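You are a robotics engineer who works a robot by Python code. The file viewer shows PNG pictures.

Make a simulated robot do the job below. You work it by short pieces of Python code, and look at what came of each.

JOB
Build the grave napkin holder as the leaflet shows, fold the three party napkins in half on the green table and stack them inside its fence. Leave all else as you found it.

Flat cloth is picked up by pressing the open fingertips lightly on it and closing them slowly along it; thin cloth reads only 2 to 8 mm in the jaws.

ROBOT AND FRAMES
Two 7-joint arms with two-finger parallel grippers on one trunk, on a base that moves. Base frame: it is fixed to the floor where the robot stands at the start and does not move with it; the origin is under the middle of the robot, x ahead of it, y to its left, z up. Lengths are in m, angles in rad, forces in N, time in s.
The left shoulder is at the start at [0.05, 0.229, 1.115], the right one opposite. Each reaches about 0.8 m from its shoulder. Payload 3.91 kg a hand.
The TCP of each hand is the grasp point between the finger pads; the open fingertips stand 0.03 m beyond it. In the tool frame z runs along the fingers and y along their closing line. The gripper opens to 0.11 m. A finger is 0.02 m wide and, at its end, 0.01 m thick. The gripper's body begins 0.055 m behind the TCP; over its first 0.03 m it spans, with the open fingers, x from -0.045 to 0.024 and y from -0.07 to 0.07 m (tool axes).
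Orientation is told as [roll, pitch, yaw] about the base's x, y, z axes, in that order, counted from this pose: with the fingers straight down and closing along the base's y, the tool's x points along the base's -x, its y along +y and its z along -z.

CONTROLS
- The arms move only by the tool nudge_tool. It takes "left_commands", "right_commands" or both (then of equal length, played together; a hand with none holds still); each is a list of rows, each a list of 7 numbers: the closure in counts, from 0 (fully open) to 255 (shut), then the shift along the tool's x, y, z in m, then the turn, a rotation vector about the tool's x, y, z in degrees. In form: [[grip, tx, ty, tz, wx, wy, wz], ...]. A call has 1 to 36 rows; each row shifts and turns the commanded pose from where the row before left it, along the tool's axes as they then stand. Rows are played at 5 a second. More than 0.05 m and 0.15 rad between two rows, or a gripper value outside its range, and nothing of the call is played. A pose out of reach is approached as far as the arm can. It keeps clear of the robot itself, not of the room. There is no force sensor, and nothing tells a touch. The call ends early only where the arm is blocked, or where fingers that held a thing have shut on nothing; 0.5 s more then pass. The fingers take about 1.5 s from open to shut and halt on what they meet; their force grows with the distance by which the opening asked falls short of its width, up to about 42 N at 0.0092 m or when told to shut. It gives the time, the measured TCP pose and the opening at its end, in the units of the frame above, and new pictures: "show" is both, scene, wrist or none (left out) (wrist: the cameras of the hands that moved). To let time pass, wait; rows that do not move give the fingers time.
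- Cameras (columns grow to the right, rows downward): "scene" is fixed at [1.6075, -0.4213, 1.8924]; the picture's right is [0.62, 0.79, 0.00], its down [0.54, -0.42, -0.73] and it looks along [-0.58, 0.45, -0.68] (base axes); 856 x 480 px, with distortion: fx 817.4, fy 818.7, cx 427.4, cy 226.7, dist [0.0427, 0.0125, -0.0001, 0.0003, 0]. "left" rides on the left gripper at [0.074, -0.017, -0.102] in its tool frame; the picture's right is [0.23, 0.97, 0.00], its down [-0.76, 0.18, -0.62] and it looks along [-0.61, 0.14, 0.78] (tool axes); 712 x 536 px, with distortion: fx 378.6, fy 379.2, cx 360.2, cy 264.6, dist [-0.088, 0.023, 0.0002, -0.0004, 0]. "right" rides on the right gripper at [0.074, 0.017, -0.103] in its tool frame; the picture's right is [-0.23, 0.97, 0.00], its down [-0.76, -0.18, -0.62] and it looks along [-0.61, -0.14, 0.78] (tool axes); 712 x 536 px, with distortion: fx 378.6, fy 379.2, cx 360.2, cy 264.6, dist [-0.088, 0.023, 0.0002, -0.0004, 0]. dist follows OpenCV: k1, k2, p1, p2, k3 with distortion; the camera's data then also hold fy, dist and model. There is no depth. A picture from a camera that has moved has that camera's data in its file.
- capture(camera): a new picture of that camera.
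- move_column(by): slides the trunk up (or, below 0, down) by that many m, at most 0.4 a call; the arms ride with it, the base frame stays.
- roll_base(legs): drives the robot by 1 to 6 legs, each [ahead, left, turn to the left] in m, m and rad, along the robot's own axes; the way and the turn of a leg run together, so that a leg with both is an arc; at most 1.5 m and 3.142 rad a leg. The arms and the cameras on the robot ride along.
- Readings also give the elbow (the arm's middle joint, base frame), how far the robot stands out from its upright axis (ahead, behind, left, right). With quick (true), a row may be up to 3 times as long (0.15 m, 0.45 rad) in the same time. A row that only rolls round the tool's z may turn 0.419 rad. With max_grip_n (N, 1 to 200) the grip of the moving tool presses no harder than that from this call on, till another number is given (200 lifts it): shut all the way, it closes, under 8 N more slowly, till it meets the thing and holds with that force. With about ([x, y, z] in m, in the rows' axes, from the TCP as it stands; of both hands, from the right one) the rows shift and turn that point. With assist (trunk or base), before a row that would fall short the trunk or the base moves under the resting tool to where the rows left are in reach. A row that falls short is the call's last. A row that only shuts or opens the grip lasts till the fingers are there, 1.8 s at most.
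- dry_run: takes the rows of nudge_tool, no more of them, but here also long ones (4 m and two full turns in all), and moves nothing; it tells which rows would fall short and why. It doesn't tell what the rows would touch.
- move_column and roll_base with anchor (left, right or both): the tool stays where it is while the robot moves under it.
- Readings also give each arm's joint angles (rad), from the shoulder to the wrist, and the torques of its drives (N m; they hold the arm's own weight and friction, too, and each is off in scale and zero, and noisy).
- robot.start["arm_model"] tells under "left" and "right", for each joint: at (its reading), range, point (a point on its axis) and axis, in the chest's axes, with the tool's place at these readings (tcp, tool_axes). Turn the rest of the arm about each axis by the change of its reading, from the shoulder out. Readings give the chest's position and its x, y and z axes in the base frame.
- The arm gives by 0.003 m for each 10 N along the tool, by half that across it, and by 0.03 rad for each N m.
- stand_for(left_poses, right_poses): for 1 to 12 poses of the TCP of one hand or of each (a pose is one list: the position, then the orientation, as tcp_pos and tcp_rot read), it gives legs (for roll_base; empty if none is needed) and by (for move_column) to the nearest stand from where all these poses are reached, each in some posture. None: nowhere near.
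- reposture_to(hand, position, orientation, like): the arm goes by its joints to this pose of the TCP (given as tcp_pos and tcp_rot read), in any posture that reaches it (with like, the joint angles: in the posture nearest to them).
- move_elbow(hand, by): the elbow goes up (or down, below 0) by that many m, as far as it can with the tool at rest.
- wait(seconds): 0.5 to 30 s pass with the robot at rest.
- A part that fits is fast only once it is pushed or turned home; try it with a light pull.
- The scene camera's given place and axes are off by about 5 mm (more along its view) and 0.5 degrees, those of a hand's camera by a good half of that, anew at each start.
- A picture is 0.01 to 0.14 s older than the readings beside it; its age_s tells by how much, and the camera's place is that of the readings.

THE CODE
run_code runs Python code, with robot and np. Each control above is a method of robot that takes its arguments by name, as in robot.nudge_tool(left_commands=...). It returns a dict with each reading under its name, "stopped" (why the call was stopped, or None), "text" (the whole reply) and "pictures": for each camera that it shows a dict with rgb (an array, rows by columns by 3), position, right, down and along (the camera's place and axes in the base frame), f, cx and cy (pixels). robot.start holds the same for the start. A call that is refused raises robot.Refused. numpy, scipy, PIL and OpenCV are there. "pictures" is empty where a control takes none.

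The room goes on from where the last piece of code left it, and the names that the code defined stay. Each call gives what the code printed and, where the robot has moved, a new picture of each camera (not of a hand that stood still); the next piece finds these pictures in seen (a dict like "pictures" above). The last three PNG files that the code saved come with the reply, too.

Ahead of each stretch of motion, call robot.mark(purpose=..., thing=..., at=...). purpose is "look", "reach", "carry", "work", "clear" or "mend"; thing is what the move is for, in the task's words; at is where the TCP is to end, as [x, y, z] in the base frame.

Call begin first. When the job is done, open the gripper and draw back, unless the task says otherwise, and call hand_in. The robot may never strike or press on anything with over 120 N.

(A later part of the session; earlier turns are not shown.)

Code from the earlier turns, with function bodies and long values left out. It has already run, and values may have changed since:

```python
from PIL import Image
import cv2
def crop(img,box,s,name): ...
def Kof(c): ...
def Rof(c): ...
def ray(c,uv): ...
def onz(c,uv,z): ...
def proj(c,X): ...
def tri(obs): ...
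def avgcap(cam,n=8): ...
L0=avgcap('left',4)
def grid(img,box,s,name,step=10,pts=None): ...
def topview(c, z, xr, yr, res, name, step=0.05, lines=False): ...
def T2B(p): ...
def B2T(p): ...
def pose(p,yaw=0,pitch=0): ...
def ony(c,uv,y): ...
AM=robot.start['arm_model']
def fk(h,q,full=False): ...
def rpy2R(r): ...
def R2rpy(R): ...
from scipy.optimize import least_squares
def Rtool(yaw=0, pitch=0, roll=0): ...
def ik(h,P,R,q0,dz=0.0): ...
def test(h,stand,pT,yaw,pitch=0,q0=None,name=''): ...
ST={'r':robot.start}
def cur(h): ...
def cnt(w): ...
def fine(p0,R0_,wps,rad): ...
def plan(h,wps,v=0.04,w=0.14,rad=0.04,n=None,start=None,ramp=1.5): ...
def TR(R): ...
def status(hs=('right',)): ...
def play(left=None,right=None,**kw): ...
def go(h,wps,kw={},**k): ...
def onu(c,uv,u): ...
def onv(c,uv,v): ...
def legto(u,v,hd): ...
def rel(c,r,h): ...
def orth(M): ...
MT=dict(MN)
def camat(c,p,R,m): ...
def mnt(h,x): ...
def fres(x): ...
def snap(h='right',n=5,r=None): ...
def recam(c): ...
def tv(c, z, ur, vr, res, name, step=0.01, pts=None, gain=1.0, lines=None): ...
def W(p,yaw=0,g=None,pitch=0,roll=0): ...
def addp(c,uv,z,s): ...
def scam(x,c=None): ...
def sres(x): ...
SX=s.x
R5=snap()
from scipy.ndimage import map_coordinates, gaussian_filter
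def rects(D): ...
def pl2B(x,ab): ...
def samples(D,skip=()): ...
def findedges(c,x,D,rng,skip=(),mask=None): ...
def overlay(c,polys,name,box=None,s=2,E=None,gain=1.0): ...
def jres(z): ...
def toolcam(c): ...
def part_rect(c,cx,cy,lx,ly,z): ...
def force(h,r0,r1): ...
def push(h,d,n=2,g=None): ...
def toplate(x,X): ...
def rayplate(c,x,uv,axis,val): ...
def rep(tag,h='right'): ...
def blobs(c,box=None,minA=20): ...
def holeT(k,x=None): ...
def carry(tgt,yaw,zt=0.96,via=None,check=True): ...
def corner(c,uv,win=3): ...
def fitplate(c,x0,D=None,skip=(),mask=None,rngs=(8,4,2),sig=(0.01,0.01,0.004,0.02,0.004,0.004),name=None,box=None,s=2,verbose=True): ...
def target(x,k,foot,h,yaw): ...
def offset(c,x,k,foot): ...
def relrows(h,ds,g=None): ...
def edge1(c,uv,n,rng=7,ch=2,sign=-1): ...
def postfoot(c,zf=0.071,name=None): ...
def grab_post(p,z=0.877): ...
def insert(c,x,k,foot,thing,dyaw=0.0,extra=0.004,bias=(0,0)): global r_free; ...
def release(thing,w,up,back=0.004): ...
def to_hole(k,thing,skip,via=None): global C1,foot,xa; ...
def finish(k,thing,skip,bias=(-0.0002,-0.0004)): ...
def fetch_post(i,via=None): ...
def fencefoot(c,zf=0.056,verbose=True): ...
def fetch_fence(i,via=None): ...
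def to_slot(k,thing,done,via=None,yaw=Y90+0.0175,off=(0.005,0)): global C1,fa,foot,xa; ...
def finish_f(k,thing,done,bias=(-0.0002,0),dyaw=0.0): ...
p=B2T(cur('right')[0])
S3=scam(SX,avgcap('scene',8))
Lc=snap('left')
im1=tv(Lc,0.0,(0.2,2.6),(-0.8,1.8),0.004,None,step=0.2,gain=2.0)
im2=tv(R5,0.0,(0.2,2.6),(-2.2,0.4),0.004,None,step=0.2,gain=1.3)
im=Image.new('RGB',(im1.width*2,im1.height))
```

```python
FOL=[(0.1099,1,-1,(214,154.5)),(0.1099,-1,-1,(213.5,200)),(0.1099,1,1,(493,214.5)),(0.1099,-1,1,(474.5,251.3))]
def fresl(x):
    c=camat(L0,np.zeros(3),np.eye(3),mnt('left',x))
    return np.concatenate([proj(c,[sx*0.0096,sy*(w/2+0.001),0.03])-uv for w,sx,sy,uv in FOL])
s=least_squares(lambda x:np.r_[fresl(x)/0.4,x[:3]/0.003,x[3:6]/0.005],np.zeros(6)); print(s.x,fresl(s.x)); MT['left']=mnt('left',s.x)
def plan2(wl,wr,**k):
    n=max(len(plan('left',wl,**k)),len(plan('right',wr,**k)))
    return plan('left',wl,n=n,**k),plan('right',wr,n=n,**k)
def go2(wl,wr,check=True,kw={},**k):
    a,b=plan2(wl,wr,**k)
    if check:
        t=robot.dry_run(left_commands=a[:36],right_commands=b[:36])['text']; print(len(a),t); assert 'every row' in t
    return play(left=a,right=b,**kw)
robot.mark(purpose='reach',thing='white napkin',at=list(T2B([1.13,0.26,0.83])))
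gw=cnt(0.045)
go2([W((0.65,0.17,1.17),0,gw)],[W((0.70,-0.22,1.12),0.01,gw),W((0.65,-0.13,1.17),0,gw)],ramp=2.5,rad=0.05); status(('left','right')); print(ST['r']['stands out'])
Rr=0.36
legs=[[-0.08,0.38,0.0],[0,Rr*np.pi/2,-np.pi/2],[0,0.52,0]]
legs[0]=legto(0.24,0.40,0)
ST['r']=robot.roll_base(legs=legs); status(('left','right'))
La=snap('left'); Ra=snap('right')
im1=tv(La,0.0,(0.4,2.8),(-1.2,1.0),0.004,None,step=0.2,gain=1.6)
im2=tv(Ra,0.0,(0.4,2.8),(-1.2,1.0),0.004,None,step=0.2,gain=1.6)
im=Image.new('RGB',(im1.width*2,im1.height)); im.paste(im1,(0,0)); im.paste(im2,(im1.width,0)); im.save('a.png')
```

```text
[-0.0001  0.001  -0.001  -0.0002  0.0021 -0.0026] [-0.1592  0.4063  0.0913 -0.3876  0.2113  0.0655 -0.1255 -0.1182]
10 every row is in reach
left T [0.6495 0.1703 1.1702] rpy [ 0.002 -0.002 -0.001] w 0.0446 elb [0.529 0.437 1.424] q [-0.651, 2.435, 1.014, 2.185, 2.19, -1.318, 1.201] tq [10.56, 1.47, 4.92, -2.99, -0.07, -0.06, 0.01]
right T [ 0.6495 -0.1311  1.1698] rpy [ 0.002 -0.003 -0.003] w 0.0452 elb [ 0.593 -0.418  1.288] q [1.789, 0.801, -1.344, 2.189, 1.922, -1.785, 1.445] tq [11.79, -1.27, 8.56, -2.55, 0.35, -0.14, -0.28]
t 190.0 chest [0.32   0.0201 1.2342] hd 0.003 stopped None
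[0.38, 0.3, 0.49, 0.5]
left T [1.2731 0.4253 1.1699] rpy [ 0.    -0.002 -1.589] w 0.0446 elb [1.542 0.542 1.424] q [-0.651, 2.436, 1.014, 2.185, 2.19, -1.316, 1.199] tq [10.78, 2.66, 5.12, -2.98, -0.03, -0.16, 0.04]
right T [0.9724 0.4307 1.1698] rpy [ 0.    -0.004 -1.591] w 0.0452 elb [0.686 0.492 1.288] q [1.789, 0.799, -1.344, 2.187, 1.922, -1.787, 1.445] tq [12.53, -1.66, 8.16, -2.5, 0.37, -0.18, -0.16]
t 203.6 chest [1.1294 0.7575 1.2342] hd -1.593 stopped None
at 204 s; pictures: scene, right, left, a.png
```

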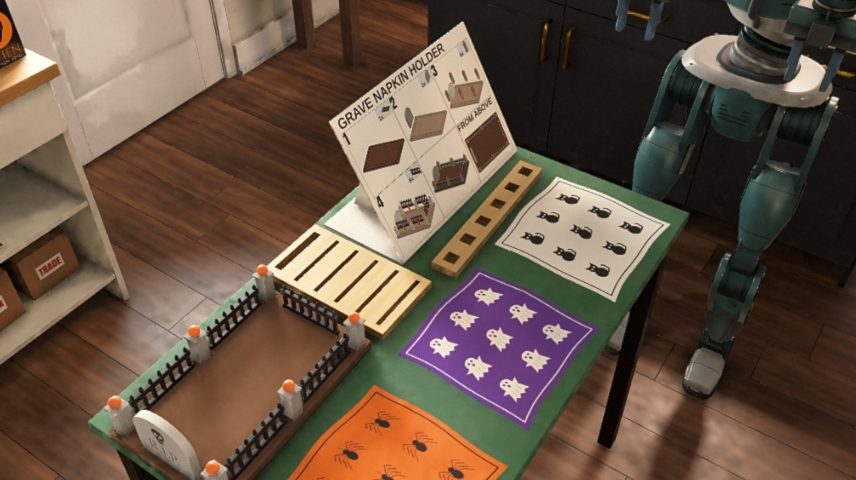

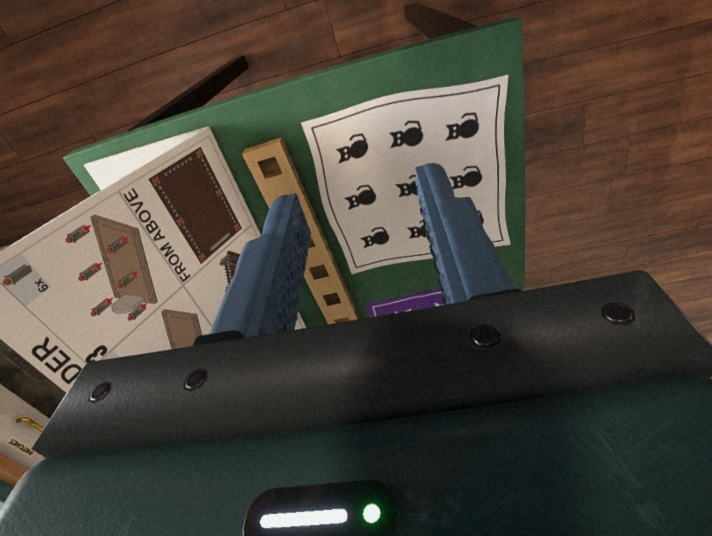

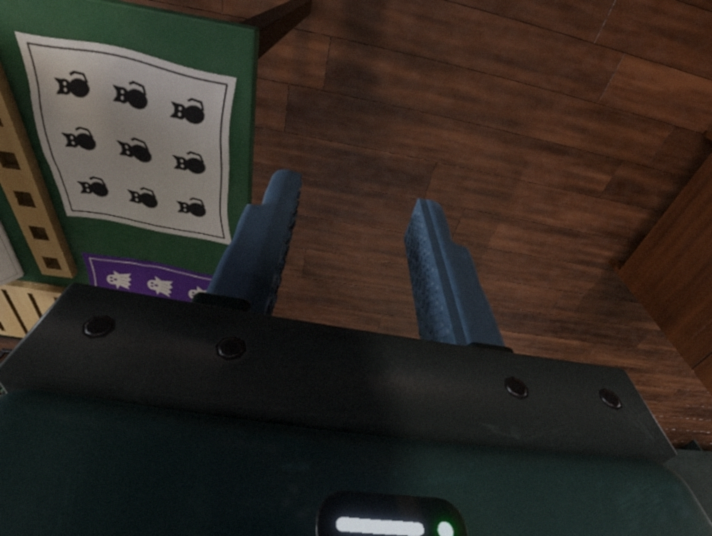

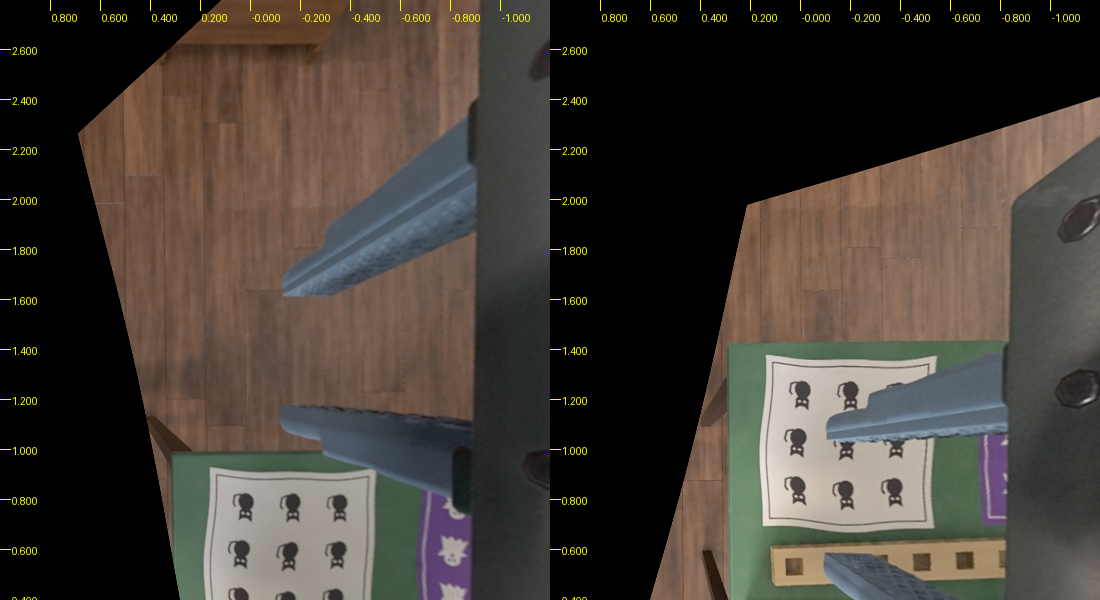

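```python
def legbetween(a,b):
    da=(b[2]-a[2]+np.pi)%(2*np.pi)-np.pi; d=np.array(b[:2])-a[:2]; c_,s_=np.cos(a[2]),np.sin(a[2]); loc=np.array([c_*d[0]+s_*d[1],-s_*d[0]+c_*d[1]])
    if abs(da)>1e-4: loc=np.linalg.solve(np.array([[np.sin(da),-(1-np.cos(da))],[1-np.cos(da),np.sin(da)]])/da,loc)
    return [float(loc[0]),float(loc[1]),float(da)]
legs=[legto(1.47,0.42,-np.pi),legbetween((1.47,0.42,-np.pi),(1.43,0.258,-np.pi))]; print(legs)
ST['r']=robot.roll_base(legs=legs); status(('left','right'))
La=snap('left'); Ra=snap('right'); S4=scam(SX,avgcap('scene',6))
im1=tv(La,0.802,(0.84,1.2),(0.08,0.46),0.0005,None,step=0.02,gain=1.2)
im2=tv(Ra,0.802,(0.84,1.2),(0.08,0.46),0.0005,None,step=0.02,gain=1.2)
def side(ims,name):
    im=Image.new('RGB',(sum(i.width for i in ims),max(i.height for i in ims))); x=0
    for i in ims: im.paste(i,(x,0)); x+=i.width
    im.save(name)
side([im2,im1],'a.png')
```

```text
[[-0.007279824648754381, 0.5312455867015959, -1.5525384698484321], [0.040000000000000056, 0.16199999999999998, 0.0]]
left T [1.0952 0.1109 1.1698] rpy [ 0.002  -0.001   3.1352] w 0.0446 elb [ 1.215 -0.158  1.424] q [-0.651, 2.436, 1.014, 2.185, 2.19, -1.316, 1.199] tq [10.91, 2.59, 5.28, -3.15, -0.05, -0.28, 0.09]
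right T [1.0966 0.4114 1.1699] rpy [ 0.002  -0.004   3.1332] w 0.0452 elb [1.154 0.697 1.288] q [1.789, 0.799, -1.344, 2.187, 1.922, -1.787, 1.445] tq [12.43, -1.77, 8.84, -1.91, 0.34, -0.1, -0.24]
t 210.5 chest [1.4255 0.2592 1.2341] hd -3.139 stopped None
at 210 s; pictures: scene, right, left, a.png
```

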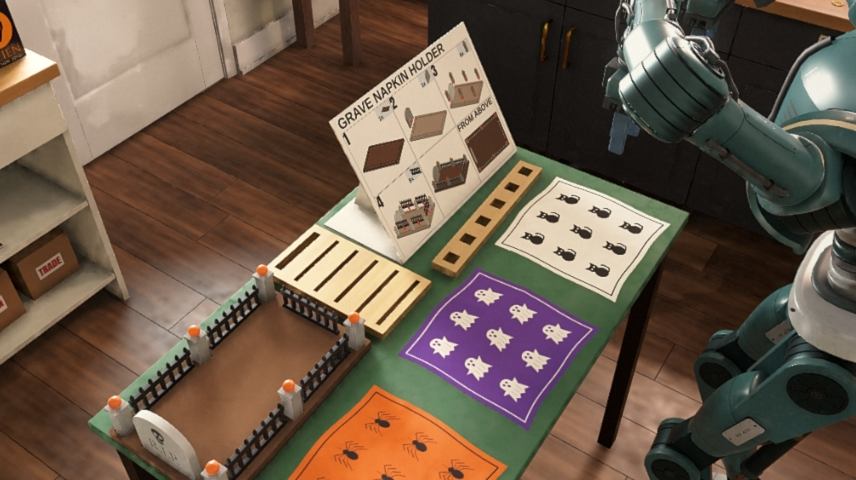

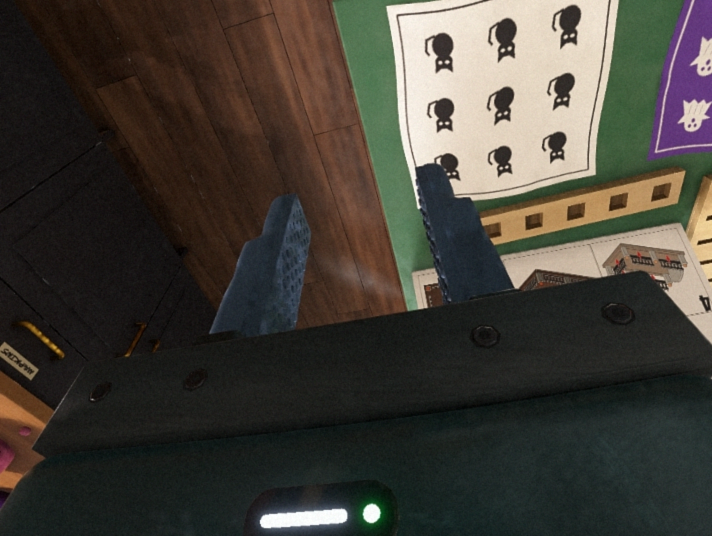

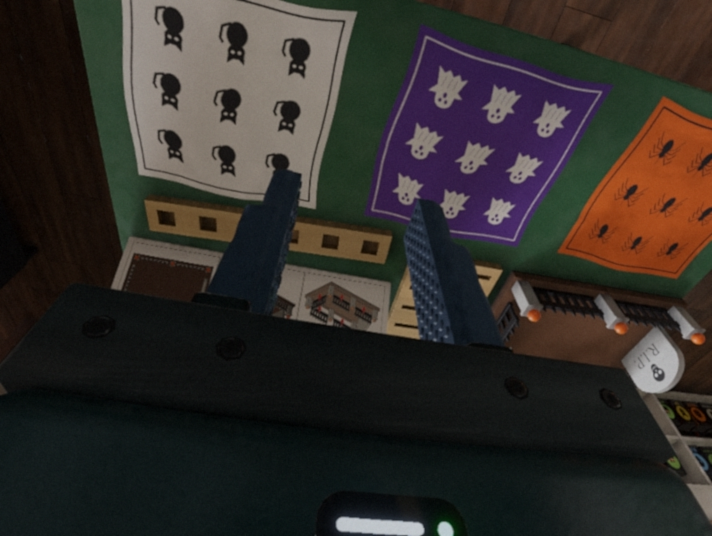

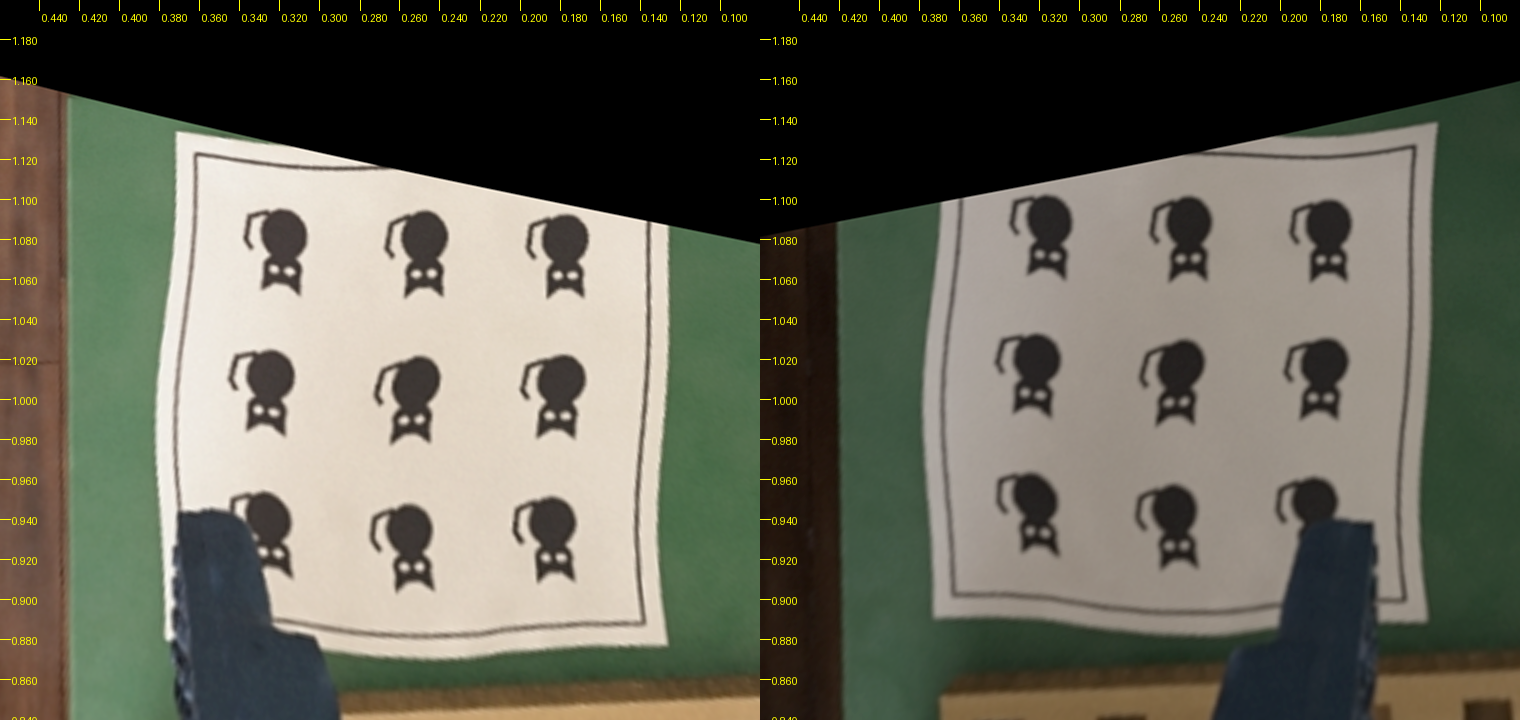

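```python
PI=np.pi
def tipoff(pitch): return np.array([0.01*np.clip(-pitch/0.15,-1,1),0,0.03])
def WN(tip,pitch,g=None,yaw=0,roll=0):
    R=Rtool(PI+yaw,pitch,roll); return (T2B(tip)-R@tipoff(pitch),R,g)
def tipnow(h):
    p,R=cur(h); pit=np.arcsin(-(R[:,2]@T2B([-1,0,0]))); return B2T(p+R@tipoff(pit)),pit
P0=np.radians(-35); g0=cnt(0.04)
robot.mark(purpose='reach',thing='white napkin',at=list(WN((1.127,0.148,0.802),P0)[0]))
wl=[WN((1.127,0.148,0.832),P0,g0)]; wr=[WN((1.125,0.345,0.832),P0,g0)]
a,b=plan2(wl,wr,ramp=2.5); print(len(a),robot.dry_run(left_commands=a,right_commands=b)['text'])
```

```text
11 left hand would fall short: row 6, 7, 8, 9, 10, 11 (row 6: joint 1, 2, 4 at its end (1 is at the shoulder); short by 0.007 m and 0.017 rad; another posture of the arm reaches the last pose; with assist the robot looks for a place from which the rows are in reach)
at 210 s; pictures: scene
```

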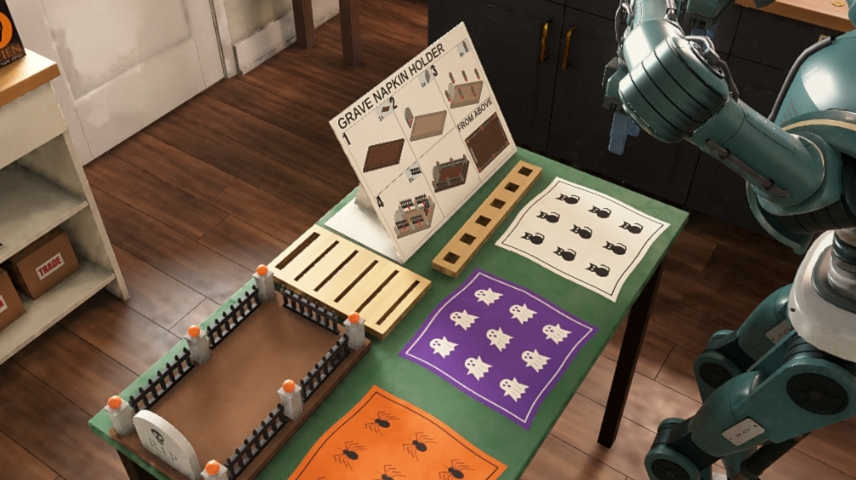

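```python
def chest():
    r=ST['r']; return np.array(r['chest position']),np.array(r['chest axes']).T
def ikall(h,wp,nseed=25):
    pc,Rc=chest(); rg=np.array(AM[h]['range']); out=[]; rs=np.random.RandomState(0)
    for i in range(nseed):
        q,e,pts=ik(h,Rc.T@(wp[0]-pc),Rc.T@wp[1],rs.uniform(rg[:,0],rg[:,1]))
        if e<1e-3 and not any(np.abs(q-o[0]).max()<0.1 for o in out): out.append((q,np.minimum(q-rg[:,0],rg[:,1]-q).min(),pts[3]))
    return sorted(out,key=lambda o:-o[1])
mid=WN((1.10,0.14,0.94),np.radians(-22),g0)
for nm,h,wp in (('mid','left',mid),('pre','left',wl[0]),('preR','right',wr[0]),('end','left',WN((0.895,0.16,0.815),0.17))):
    for o in ikall(h,wp)[:3]: print(nm,np.round(o[0],2),round(o[1],2),np.round(o[2],2))
```

```text
mid [ 1.41  0.7  -1.81  2.45 -2.29  1.54 -1.33] 0.06 [ 0.3   0.41 -0.04]
mid [ 1.41  0.7  -1.81  2.45  0.85 -1.54  1.81] 0.06 [ 0.29  0.41 -0.04]
mid [-0.15 -0.39 -0.36  2.45 -0.55 -1.96 -0.09] 0.01 [ 0.02  0.1  -0.28]
pre [ 1.22  0.49 -2.25  2.33  0.21 -1.59  2.18] 0.18 [ 0.31  0.36 -0.11]
pre [-0.64 -0.2  -0.39  2.33  2.66  1.15 -2.99] 0.01 [-0.11  0.16 -0.25]
pre [-0.71 -0.39 -0.31  2.33 -0.47 -1.06 -0.06] 0.01 [-0.12  0.11 -0.23]
preR [ 1.23  0.38 -2.23  2.28  0.28 -1.61  2.21] 0.23 [ 0.32 -0.33 -0.11]
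preR [ 1.25  0.37 -2.25  2.28 -2.85  1.6  -0.91] 0.01 [ 0.33 -0.33 -0.11]
preR [-0.69 -0.39 -0.4   2.28 -0.57 -1.06  0.02] 0.01 [-0.12 -0.1  -0.23]
end [ 1.24  0.24 -1.67  0.95  1.53 -1.37  0.73] 0.64 [ 0.34  0.28 -0.1 ]
end [ 1.25  0.24 -1.68  0.95 -1.61  1.36 -2.41] 0.59 [ 0.34  0.28 -0.1 ]
end [ 0.73 -0.39  0.28  0.95 -0.47 -1.8   0.02] 0.01 [ 0.26  0.12 -0.2 ]
at 210 s; pictures: none, as the robot has not moved
```

```python
mid=WN((1.09,0.135,0.92),np.radians(-20),g0)
pc,Rc=chest(); qm,e,_=ik('left',Rc.T@(mid[0]-pc),Rc.T@mid[1],np.array([1.41,0.7,-1.81,2.45,0.85,-1.54,1.81])); print(qm,e)
q0=np.array(ST['r']['left_joint angles'])
for t in np.linspace(0,1,7):
    p,R,pts,_=fk('left',q0+(qm-q0)*t,True); print(np.round(B2T(pc+Rc@p),3),np.round(B2T(Rc@R[:,2]),2),np.round(B2T(pc+Rc@pts[3]),2))
```

```text
[ 1.3764  0.7283 -1.821   2.3812  0.8449 -1.4748  1.7479] 2.4685856384598784e-08
[1.095 0.111 1.17 ] [-0. -0. -1.] [ 1.22 -0.16  1.42]
[ 1.068 -0.026  1.162] [-0.13 -0.07 -0.99] [ 1.3  -0.22  1.4 ]
[ 1.083 -0.101  1.111] [-0.14 -0.04 -0.99] [ 1.36 -0.27  1.33]
[ 1.09  -0.087  1.037] [-0.13  0.06 -0.99] [ 1.35 -0.28  1.24]
[ 1.085 -0.008  0.984] [-0.12  0.13 -0.98] [ 1.3  -0.26  1.17]
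[1.085 0.083 0.961] [-0.17  0.1  -0.98] [ 1.22 -0.22  1.15]
[1.091 0.135 0.952] [-0.34  0.   -0.94] [ 1.13 -0.16  1.18]
at 210 s; pictures: none, as the robot has not moved
```

```python
r=robot.reposture_to(hand='left',position=list(map(float,mid[0])),orientation=list(map(float,R2rpy(mid[1]))),like=list(map(float,qm))); ST['r']=r; status(('left',))
go2(wl,wr,ramp=2.5); status(('left','right'))
La=snap('left'); Ra=snap('right')
print(tipnow('left'),tipnow('right'))
im1=tv(La,0.802,(1.04,1.2),(0.08,0.24),0.00022,None,step=0.01,gain=1.2)
im2=tv(Ra,0.802,(1.04,1.2),(0.26,0.42),0.00022,None,step=0.01,gain=1.2)
side([im2,im1],'a.png')
```

```text
left T [1.0906 0.1347 0.9513] rpy [ 0.002 -0.348 -3.141] w 0.0446 elb [ 1.138 -0.162  1.171] q [1.323, 0.731, -1.768, 2.377, 0.834, -1.51, 1.723] tq [12.06, 0.77, 5.72, 0.94, -0.26, -0.14, 0.08]
t 215.5 chest [1.4252 0.2579 1.2343] hd -3.139 stopped None
11 every row is in reach
left T [1.136  0.1485 0.8625] rpy [-0.002  -0.613   3.1412] w 0.0403 elb [ 1.148 -0.127  1.09 ] q [1.033, 0.59, -2.066, 2.325, 0.119, -1.623, 1.99] tq [10.44, 0.38, 4.12, 2.12, -0.31, -0.53, 0.01]
right T [1.1335 0.3452 0.8621] rpy [-0.002 -0.613 -3.141] w 0.0403 elb [1.125 0.608 1.1  ] q [1.117, 0.454, -2.124, 2.278, 0.211, -1.639, 2.086] tq [10.59, -1.08, 6.56, 1.63, -0.18, -0.48, -0.22]
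t 218.1 chest [1.4253 0.2581 1.235 ] hd -3.139 stopped None
(array([1.1269, 0.1486, 0.8322]), np.float64(-0.6129975388110906)) (array([1.1245, 0.3452, 0.8318]), np.float64(-0.6129999188451882))
at 218 s; pictures: scene, right, left, a.png
```

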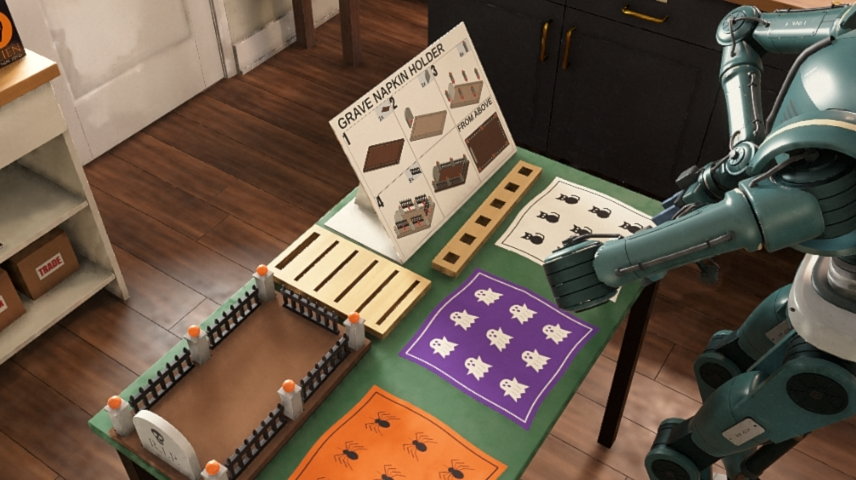

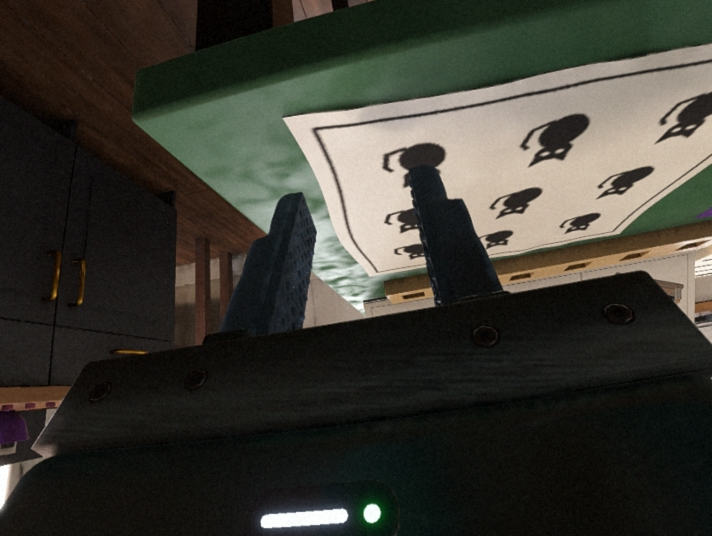

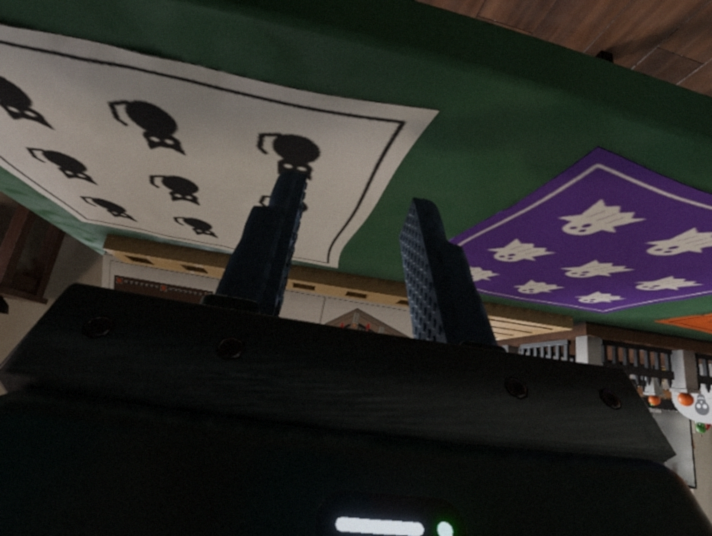

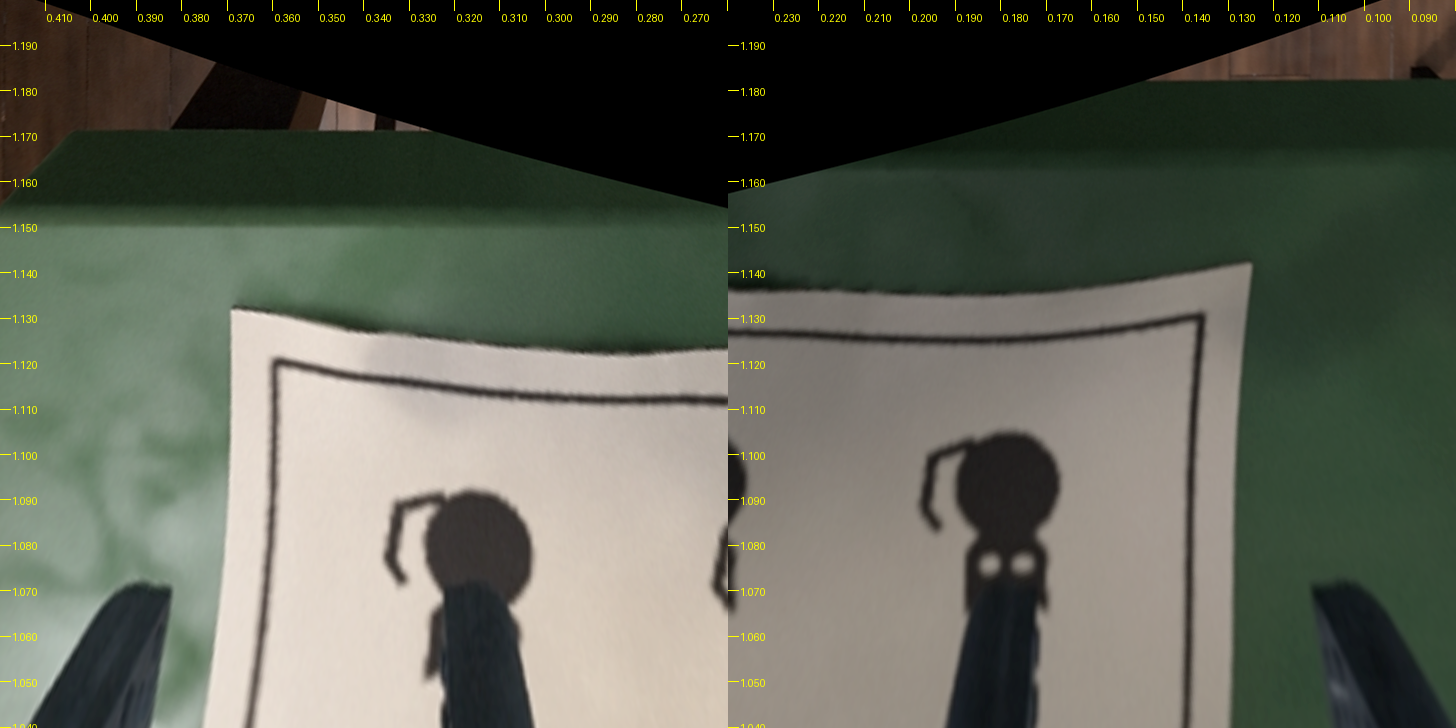

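```python
def tvarr(c,z,ur,vr,res):
    us=np.arange(ur[1],ur[0],-res); vs=np.arange(vr[1],vr[0],-res); Vv,Uu=np.meshgrid(vs,us)
    X=T2B(np.c_[Uu.ravel(),Vv.ravel(),np.full(Uu.size,z)]); uv=proj(c,X).astype(np.float32)
    q=(X-c['position'])@Rof(c); uv[(q[:,2]<0.01)|(np.hypot(q[:,0],q[:,1])>1.5*q[:,2])]=-100; uv=uv.reshape(*Uu.shape,2)
    return cv2.remap(c['rgb'],uv[...,0],uv[...,1],cv2.INTER_LINEAR),us,vs
def cats(c,z=0.802):
    im,us,vs=tvarr(c,z,(0.86,1.16),(0.1,0.41),0.0005); g=im.astype(float).mean(2)
    bg=cv2.dilate(gaussian_filter(g,2),np.ones((61,61))); m=((g<0.5*bg)&(g>0)).astype(np.uint8); m=cv2.morphologyEx(m,cv2.MORPH_OPEN,cv2.getStructuringElement(cv2.MORPH_ELLIPSE,(13,13)))
    n,lab,stt,cen=cv2.connectedComponentsWithStats(m)
    return np.array([(us[0]-cen[i][1]*0.0005,vs[0]-cen[i][0]*0.0005,stt[i,4]) for i in range(1,n) if 1200<stt[i,4]<4500])
cs=cats(S3); print(cs)
for c in (Ra,La):
    ch=cats(c); print(ch, B2T(c['position']))
```

```text
[[   1.0902    0.3289 1876.    ]
 [   1.0897    0.2573 2031.    ]
 [   1.089     0.1852 1955.    ]
 [   1.0717    0.3958 1456.    ]
 [   1.019     0.3353 2009.    ]
 [   1.0179    0.1871 2051.    ]
 [   1.016     0.2612 2117.    ]
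 [   0.9479    0.3358 1883.    ]
 [   0.9467    0.1917 1976.    ]
 [   0.9422    0.2637 1923.    ]]
[[   1.1561    0.3464 4353.    ]
 [   1.0751    0.2429 2297.    ]
 [   1.0705    0.1734 1459.    ]
 [   0.9995    0.2479 2317.    ]
 [   0.9999    0.1729 2251.    ]
 [   0.9245    0.1771 2241.    ]
 [   0.922     0.2514 2206.    ]] [1.2521 0.3281 0.9049]
[[   1.0923    0.2476 2042.    ]
 [   1.0919    0.1787 1918.    ]
 [   1.0258    0.3236 1925.    ]
 [   1.0232    0.2521 1950.    ]
 [   0.9674    0.3866 1990.    ]
 [   0.9583    0.3246 1756.    ]
 [   0.954     0.2553 1737.    ]] [1.2561 0.1639 0.904 ]
at 218 s; pictures: none, as the robot has not moved
```

```python
r_free=ST['r']
def rep2(tag=''):
    r=ST['r']
    for h in ('left','right'): print(tag,h,'tip',tipnow(h)[0],'pitch %.3f'%tipnow(h)[1],'F',np.round(force(h,r_free,r),1),'w',r[h+'_width'])
    print('  t',r['time'],r['stopped'])
tl=np.array([1.122,0.150,0.7955]); tr=np.array([1.119,0.3425,0.8005])
go2([WN(tl+[0,0,0.012],P0),WN(tl,P0)],[WN(tr+[0,0,0.012],P0),WN(tr,P0)],v=0.008,rad=0.004); rep2()
La=snap('left'); Ra=snap('right')
side([Image.fromarray(Ra['rgb']).crop((230,100,500,300)).resize((810,600),Image.BICUBIC),Image.fromarray(La['rgb']).crop((220,100,490,300)).resize((810,600),Image.BICUBIC)],'a.png')
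```

```text
6 every row is in reach
 left tip [1.1222 0.1499 0.7997] pitch -0.620 F [  1.9   2.5 -12.2] w 0.0403
 right tip [1.1186 0.3427 0.8046] pitch -0.618 F [  2.3  -0.3 -10.6] w 0.0403
  t 219.6 None
at 220 s; pictures: scene, right, left, a.png
```

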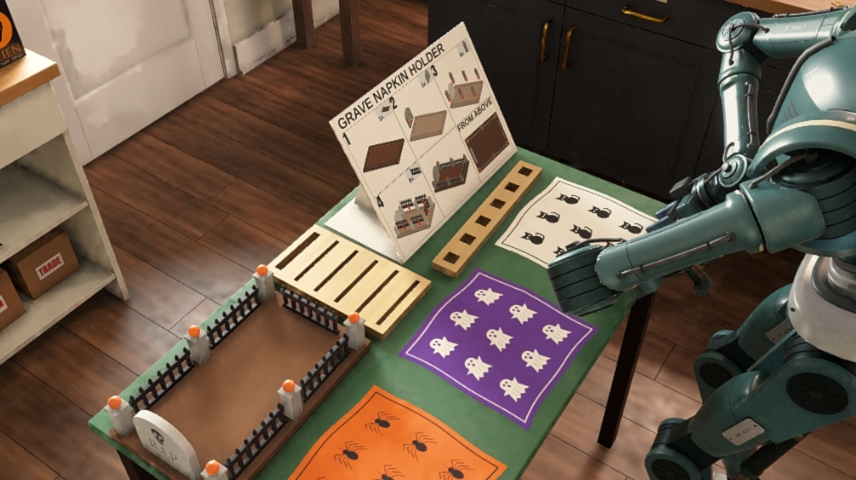

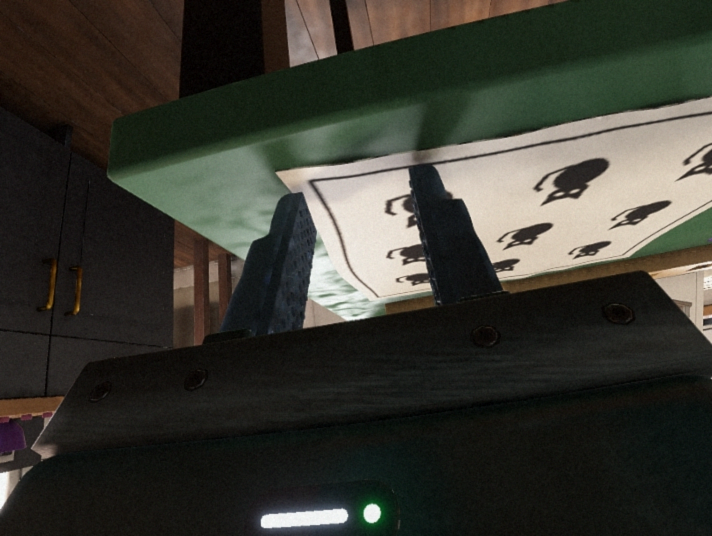

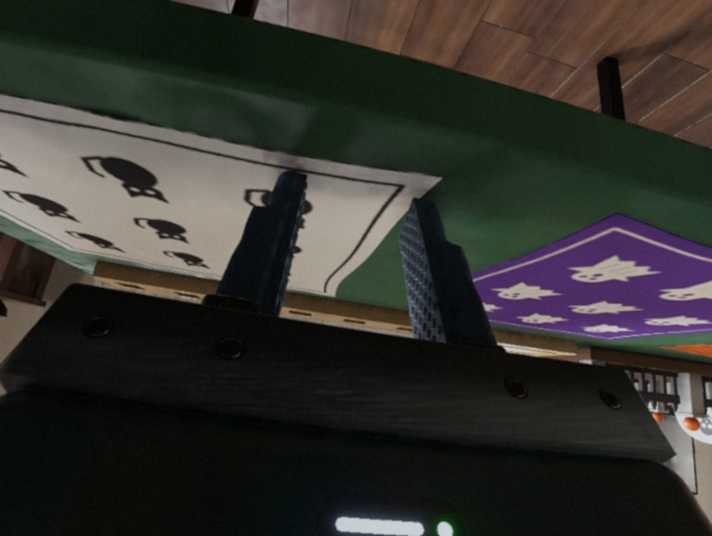

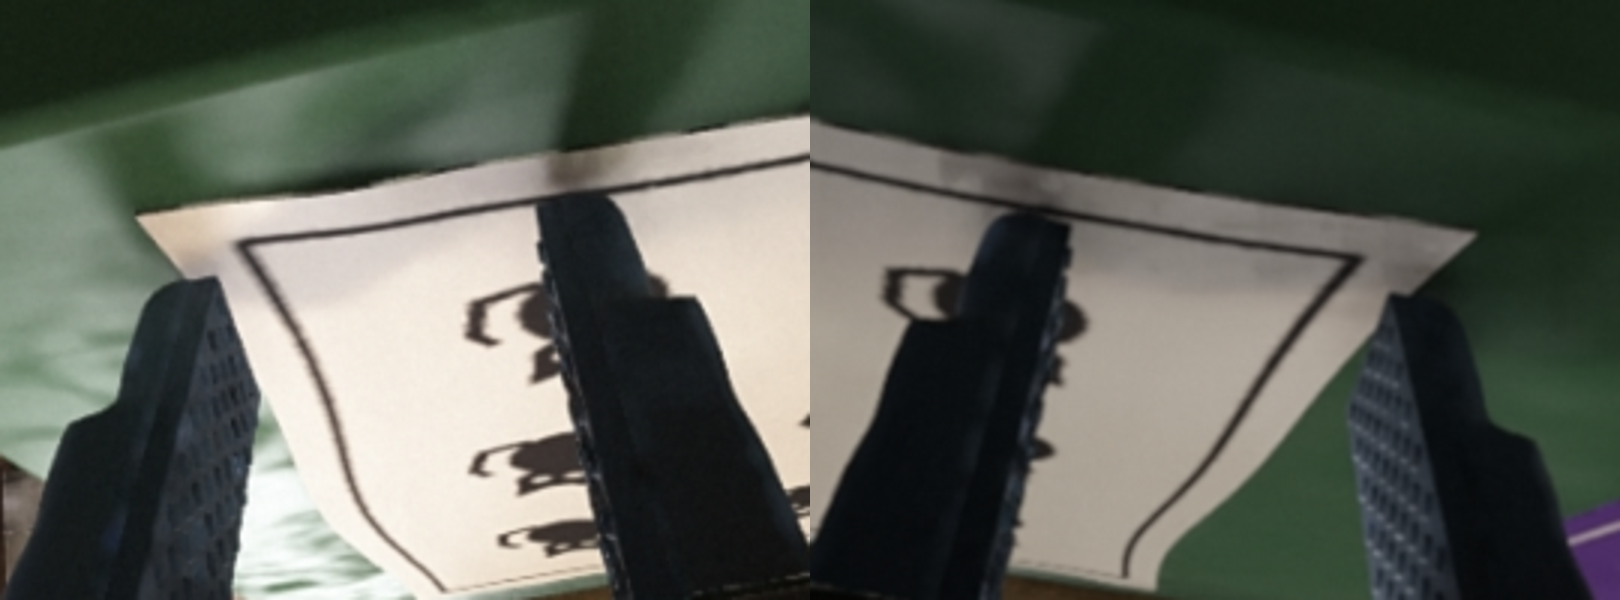

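```python
def pinch(ws,shift,dz=0.002,force_n=200):
    w0=ST['r']['left_width']; a=[];b=[]; prev=w0
    for i,w in enumerate(ws):
        f=(prev-max(w,0.003))/(w0-0.003); prev=w
        a+=relrows('left',[(0,shift*f,dz if i==0 else 0)],g=cnt(w)); b+=relrows('right',[(0,-shift*f,dz if i==0 else 0)],g=cnt(w))
    a+=[[255,0,0,0,0,0,0]]; b+=[[255,0,0,0,0,0,0]]
    t=robot.dry_run(left_commands=a,right_commands=b)['text']; print(t); assert 'every row' in t
    play(left=a,right=b,max_grip_n=force_n); rep2('pinch')
def both(name='a.png',box=(215,90,505,330),s=2.7,gain=1.3):
    global La,Ra
    La=snap('left',3); Ra=snap('right',3)
    f=lambda c:Image.fromarray(np.clip(255*(c['rgb']/255.)**(1/gain),0,255).astype(np.uint8)).crop(box).resize((int((box[2]-box[0])*s),int((box[3]-box[1])*s)),Image.BICUBIC)
    side([f(Ra),f(La)],name)
robot.mark(purpose='work',thing='white napkin',at=list(WN((1.122,0.164,0.80),P0)[0]))
pinch([0.036,0.031,0.026,0.021,0.016,0.012,0.0],0.014)
both()
```

```text
every row is in reach
pinch left tip [1.1221 0.1627 0.7996] pitch -0.613 F [ 1.6  4.1 -6.9] w 0.0017
pinch right tip [1.1186 0.3298 0.8044] pitch -0.616 F [ 2.  -5.3 -6.3] w 0.0017
  t 221.3 None
at 221 s; pictures: scene, right, left, a.png
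```

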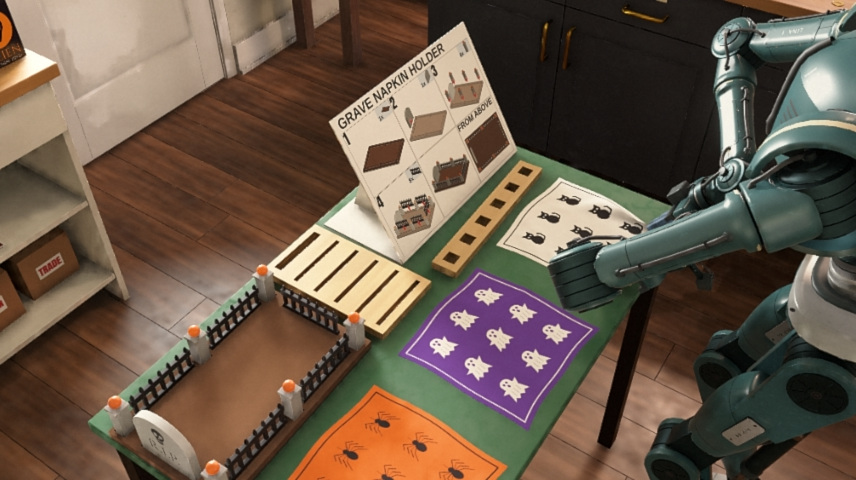

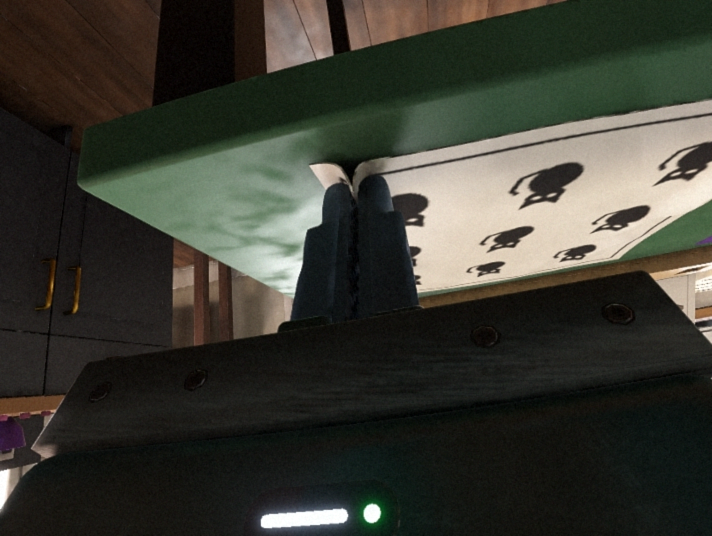

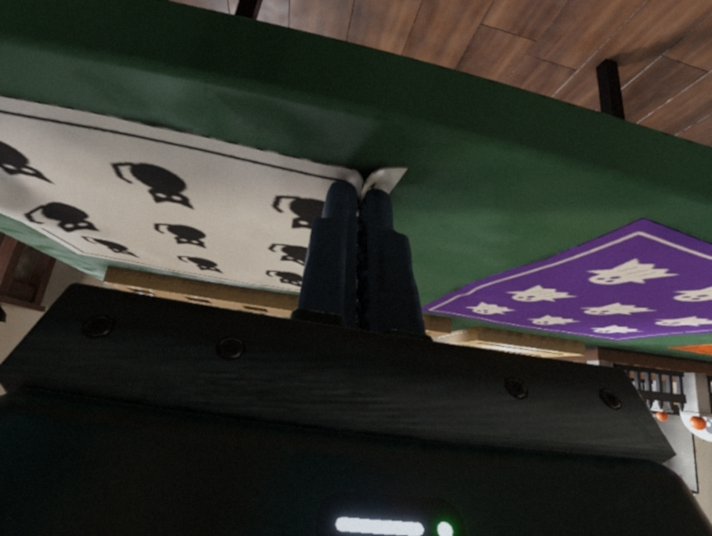

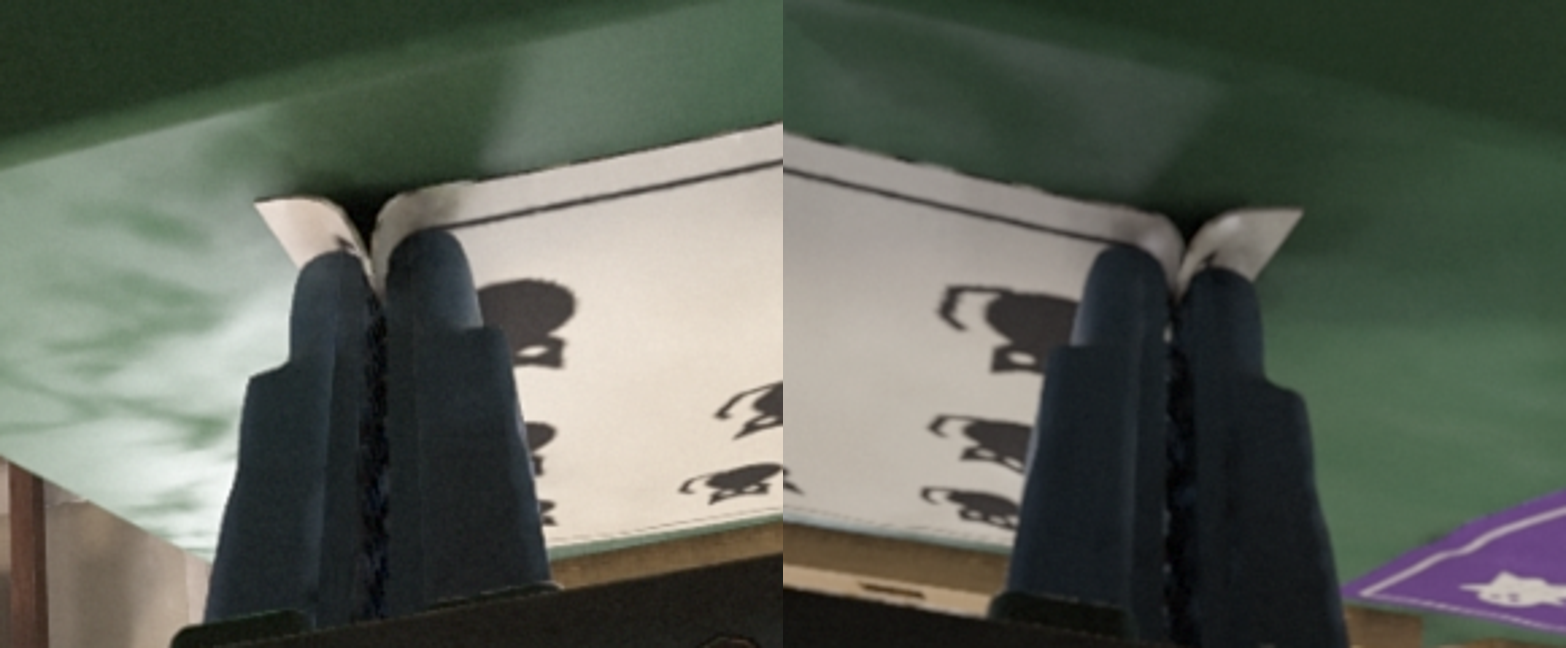

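```python
def arc(h,pts,dv=0.0):
    t0,_=tipnow(h); return t0
def foldwps(t0,prof,dv=0):
    return [WN((t0[0]+du,t0[1]+dv*(i+1)/len(prof),t0[2]+dz),np.radians(p)) for i,(du,dz,p) in enumerate(prof)]
TL0,TR0=tipnow('left')[0],tipnow('right')[0]
prof=[(-0.012,0.035,-32),(-0.055,0.075,-18),(-0.115,0.088,0),(-0.16,0.072,14)]
robot.mark(purpose='work',thing='white napkin',at=list(WN((0.93,0.164,0.84),0.38)[0]))
go2(foldwps(TL0,prof,0.002),foldwps(TR0,prof,0.002),v=0.022,w=0.1,rad=0.03); rep2('mid')
both(box=(100,20,620,340),s=1.5)
S=scam(SX,avgcap('scene',4)); grid(S['rgb'],(460,110,720,340),5,'b.png',20)
```

```text
12 every row is in reach
mid left tip [0.9624 0.1663 0.8691] pitch 0.244 F [-11.6   2.1   6.2] w 0.0017
mid right tip [0.9582 0.331  0.8734] pitch 0.253 F [-12.   -1.3   6.9] w 0.0017
  t 224.9 None
at 225 s; pictures: scene, right, left, a.png, b.png
```

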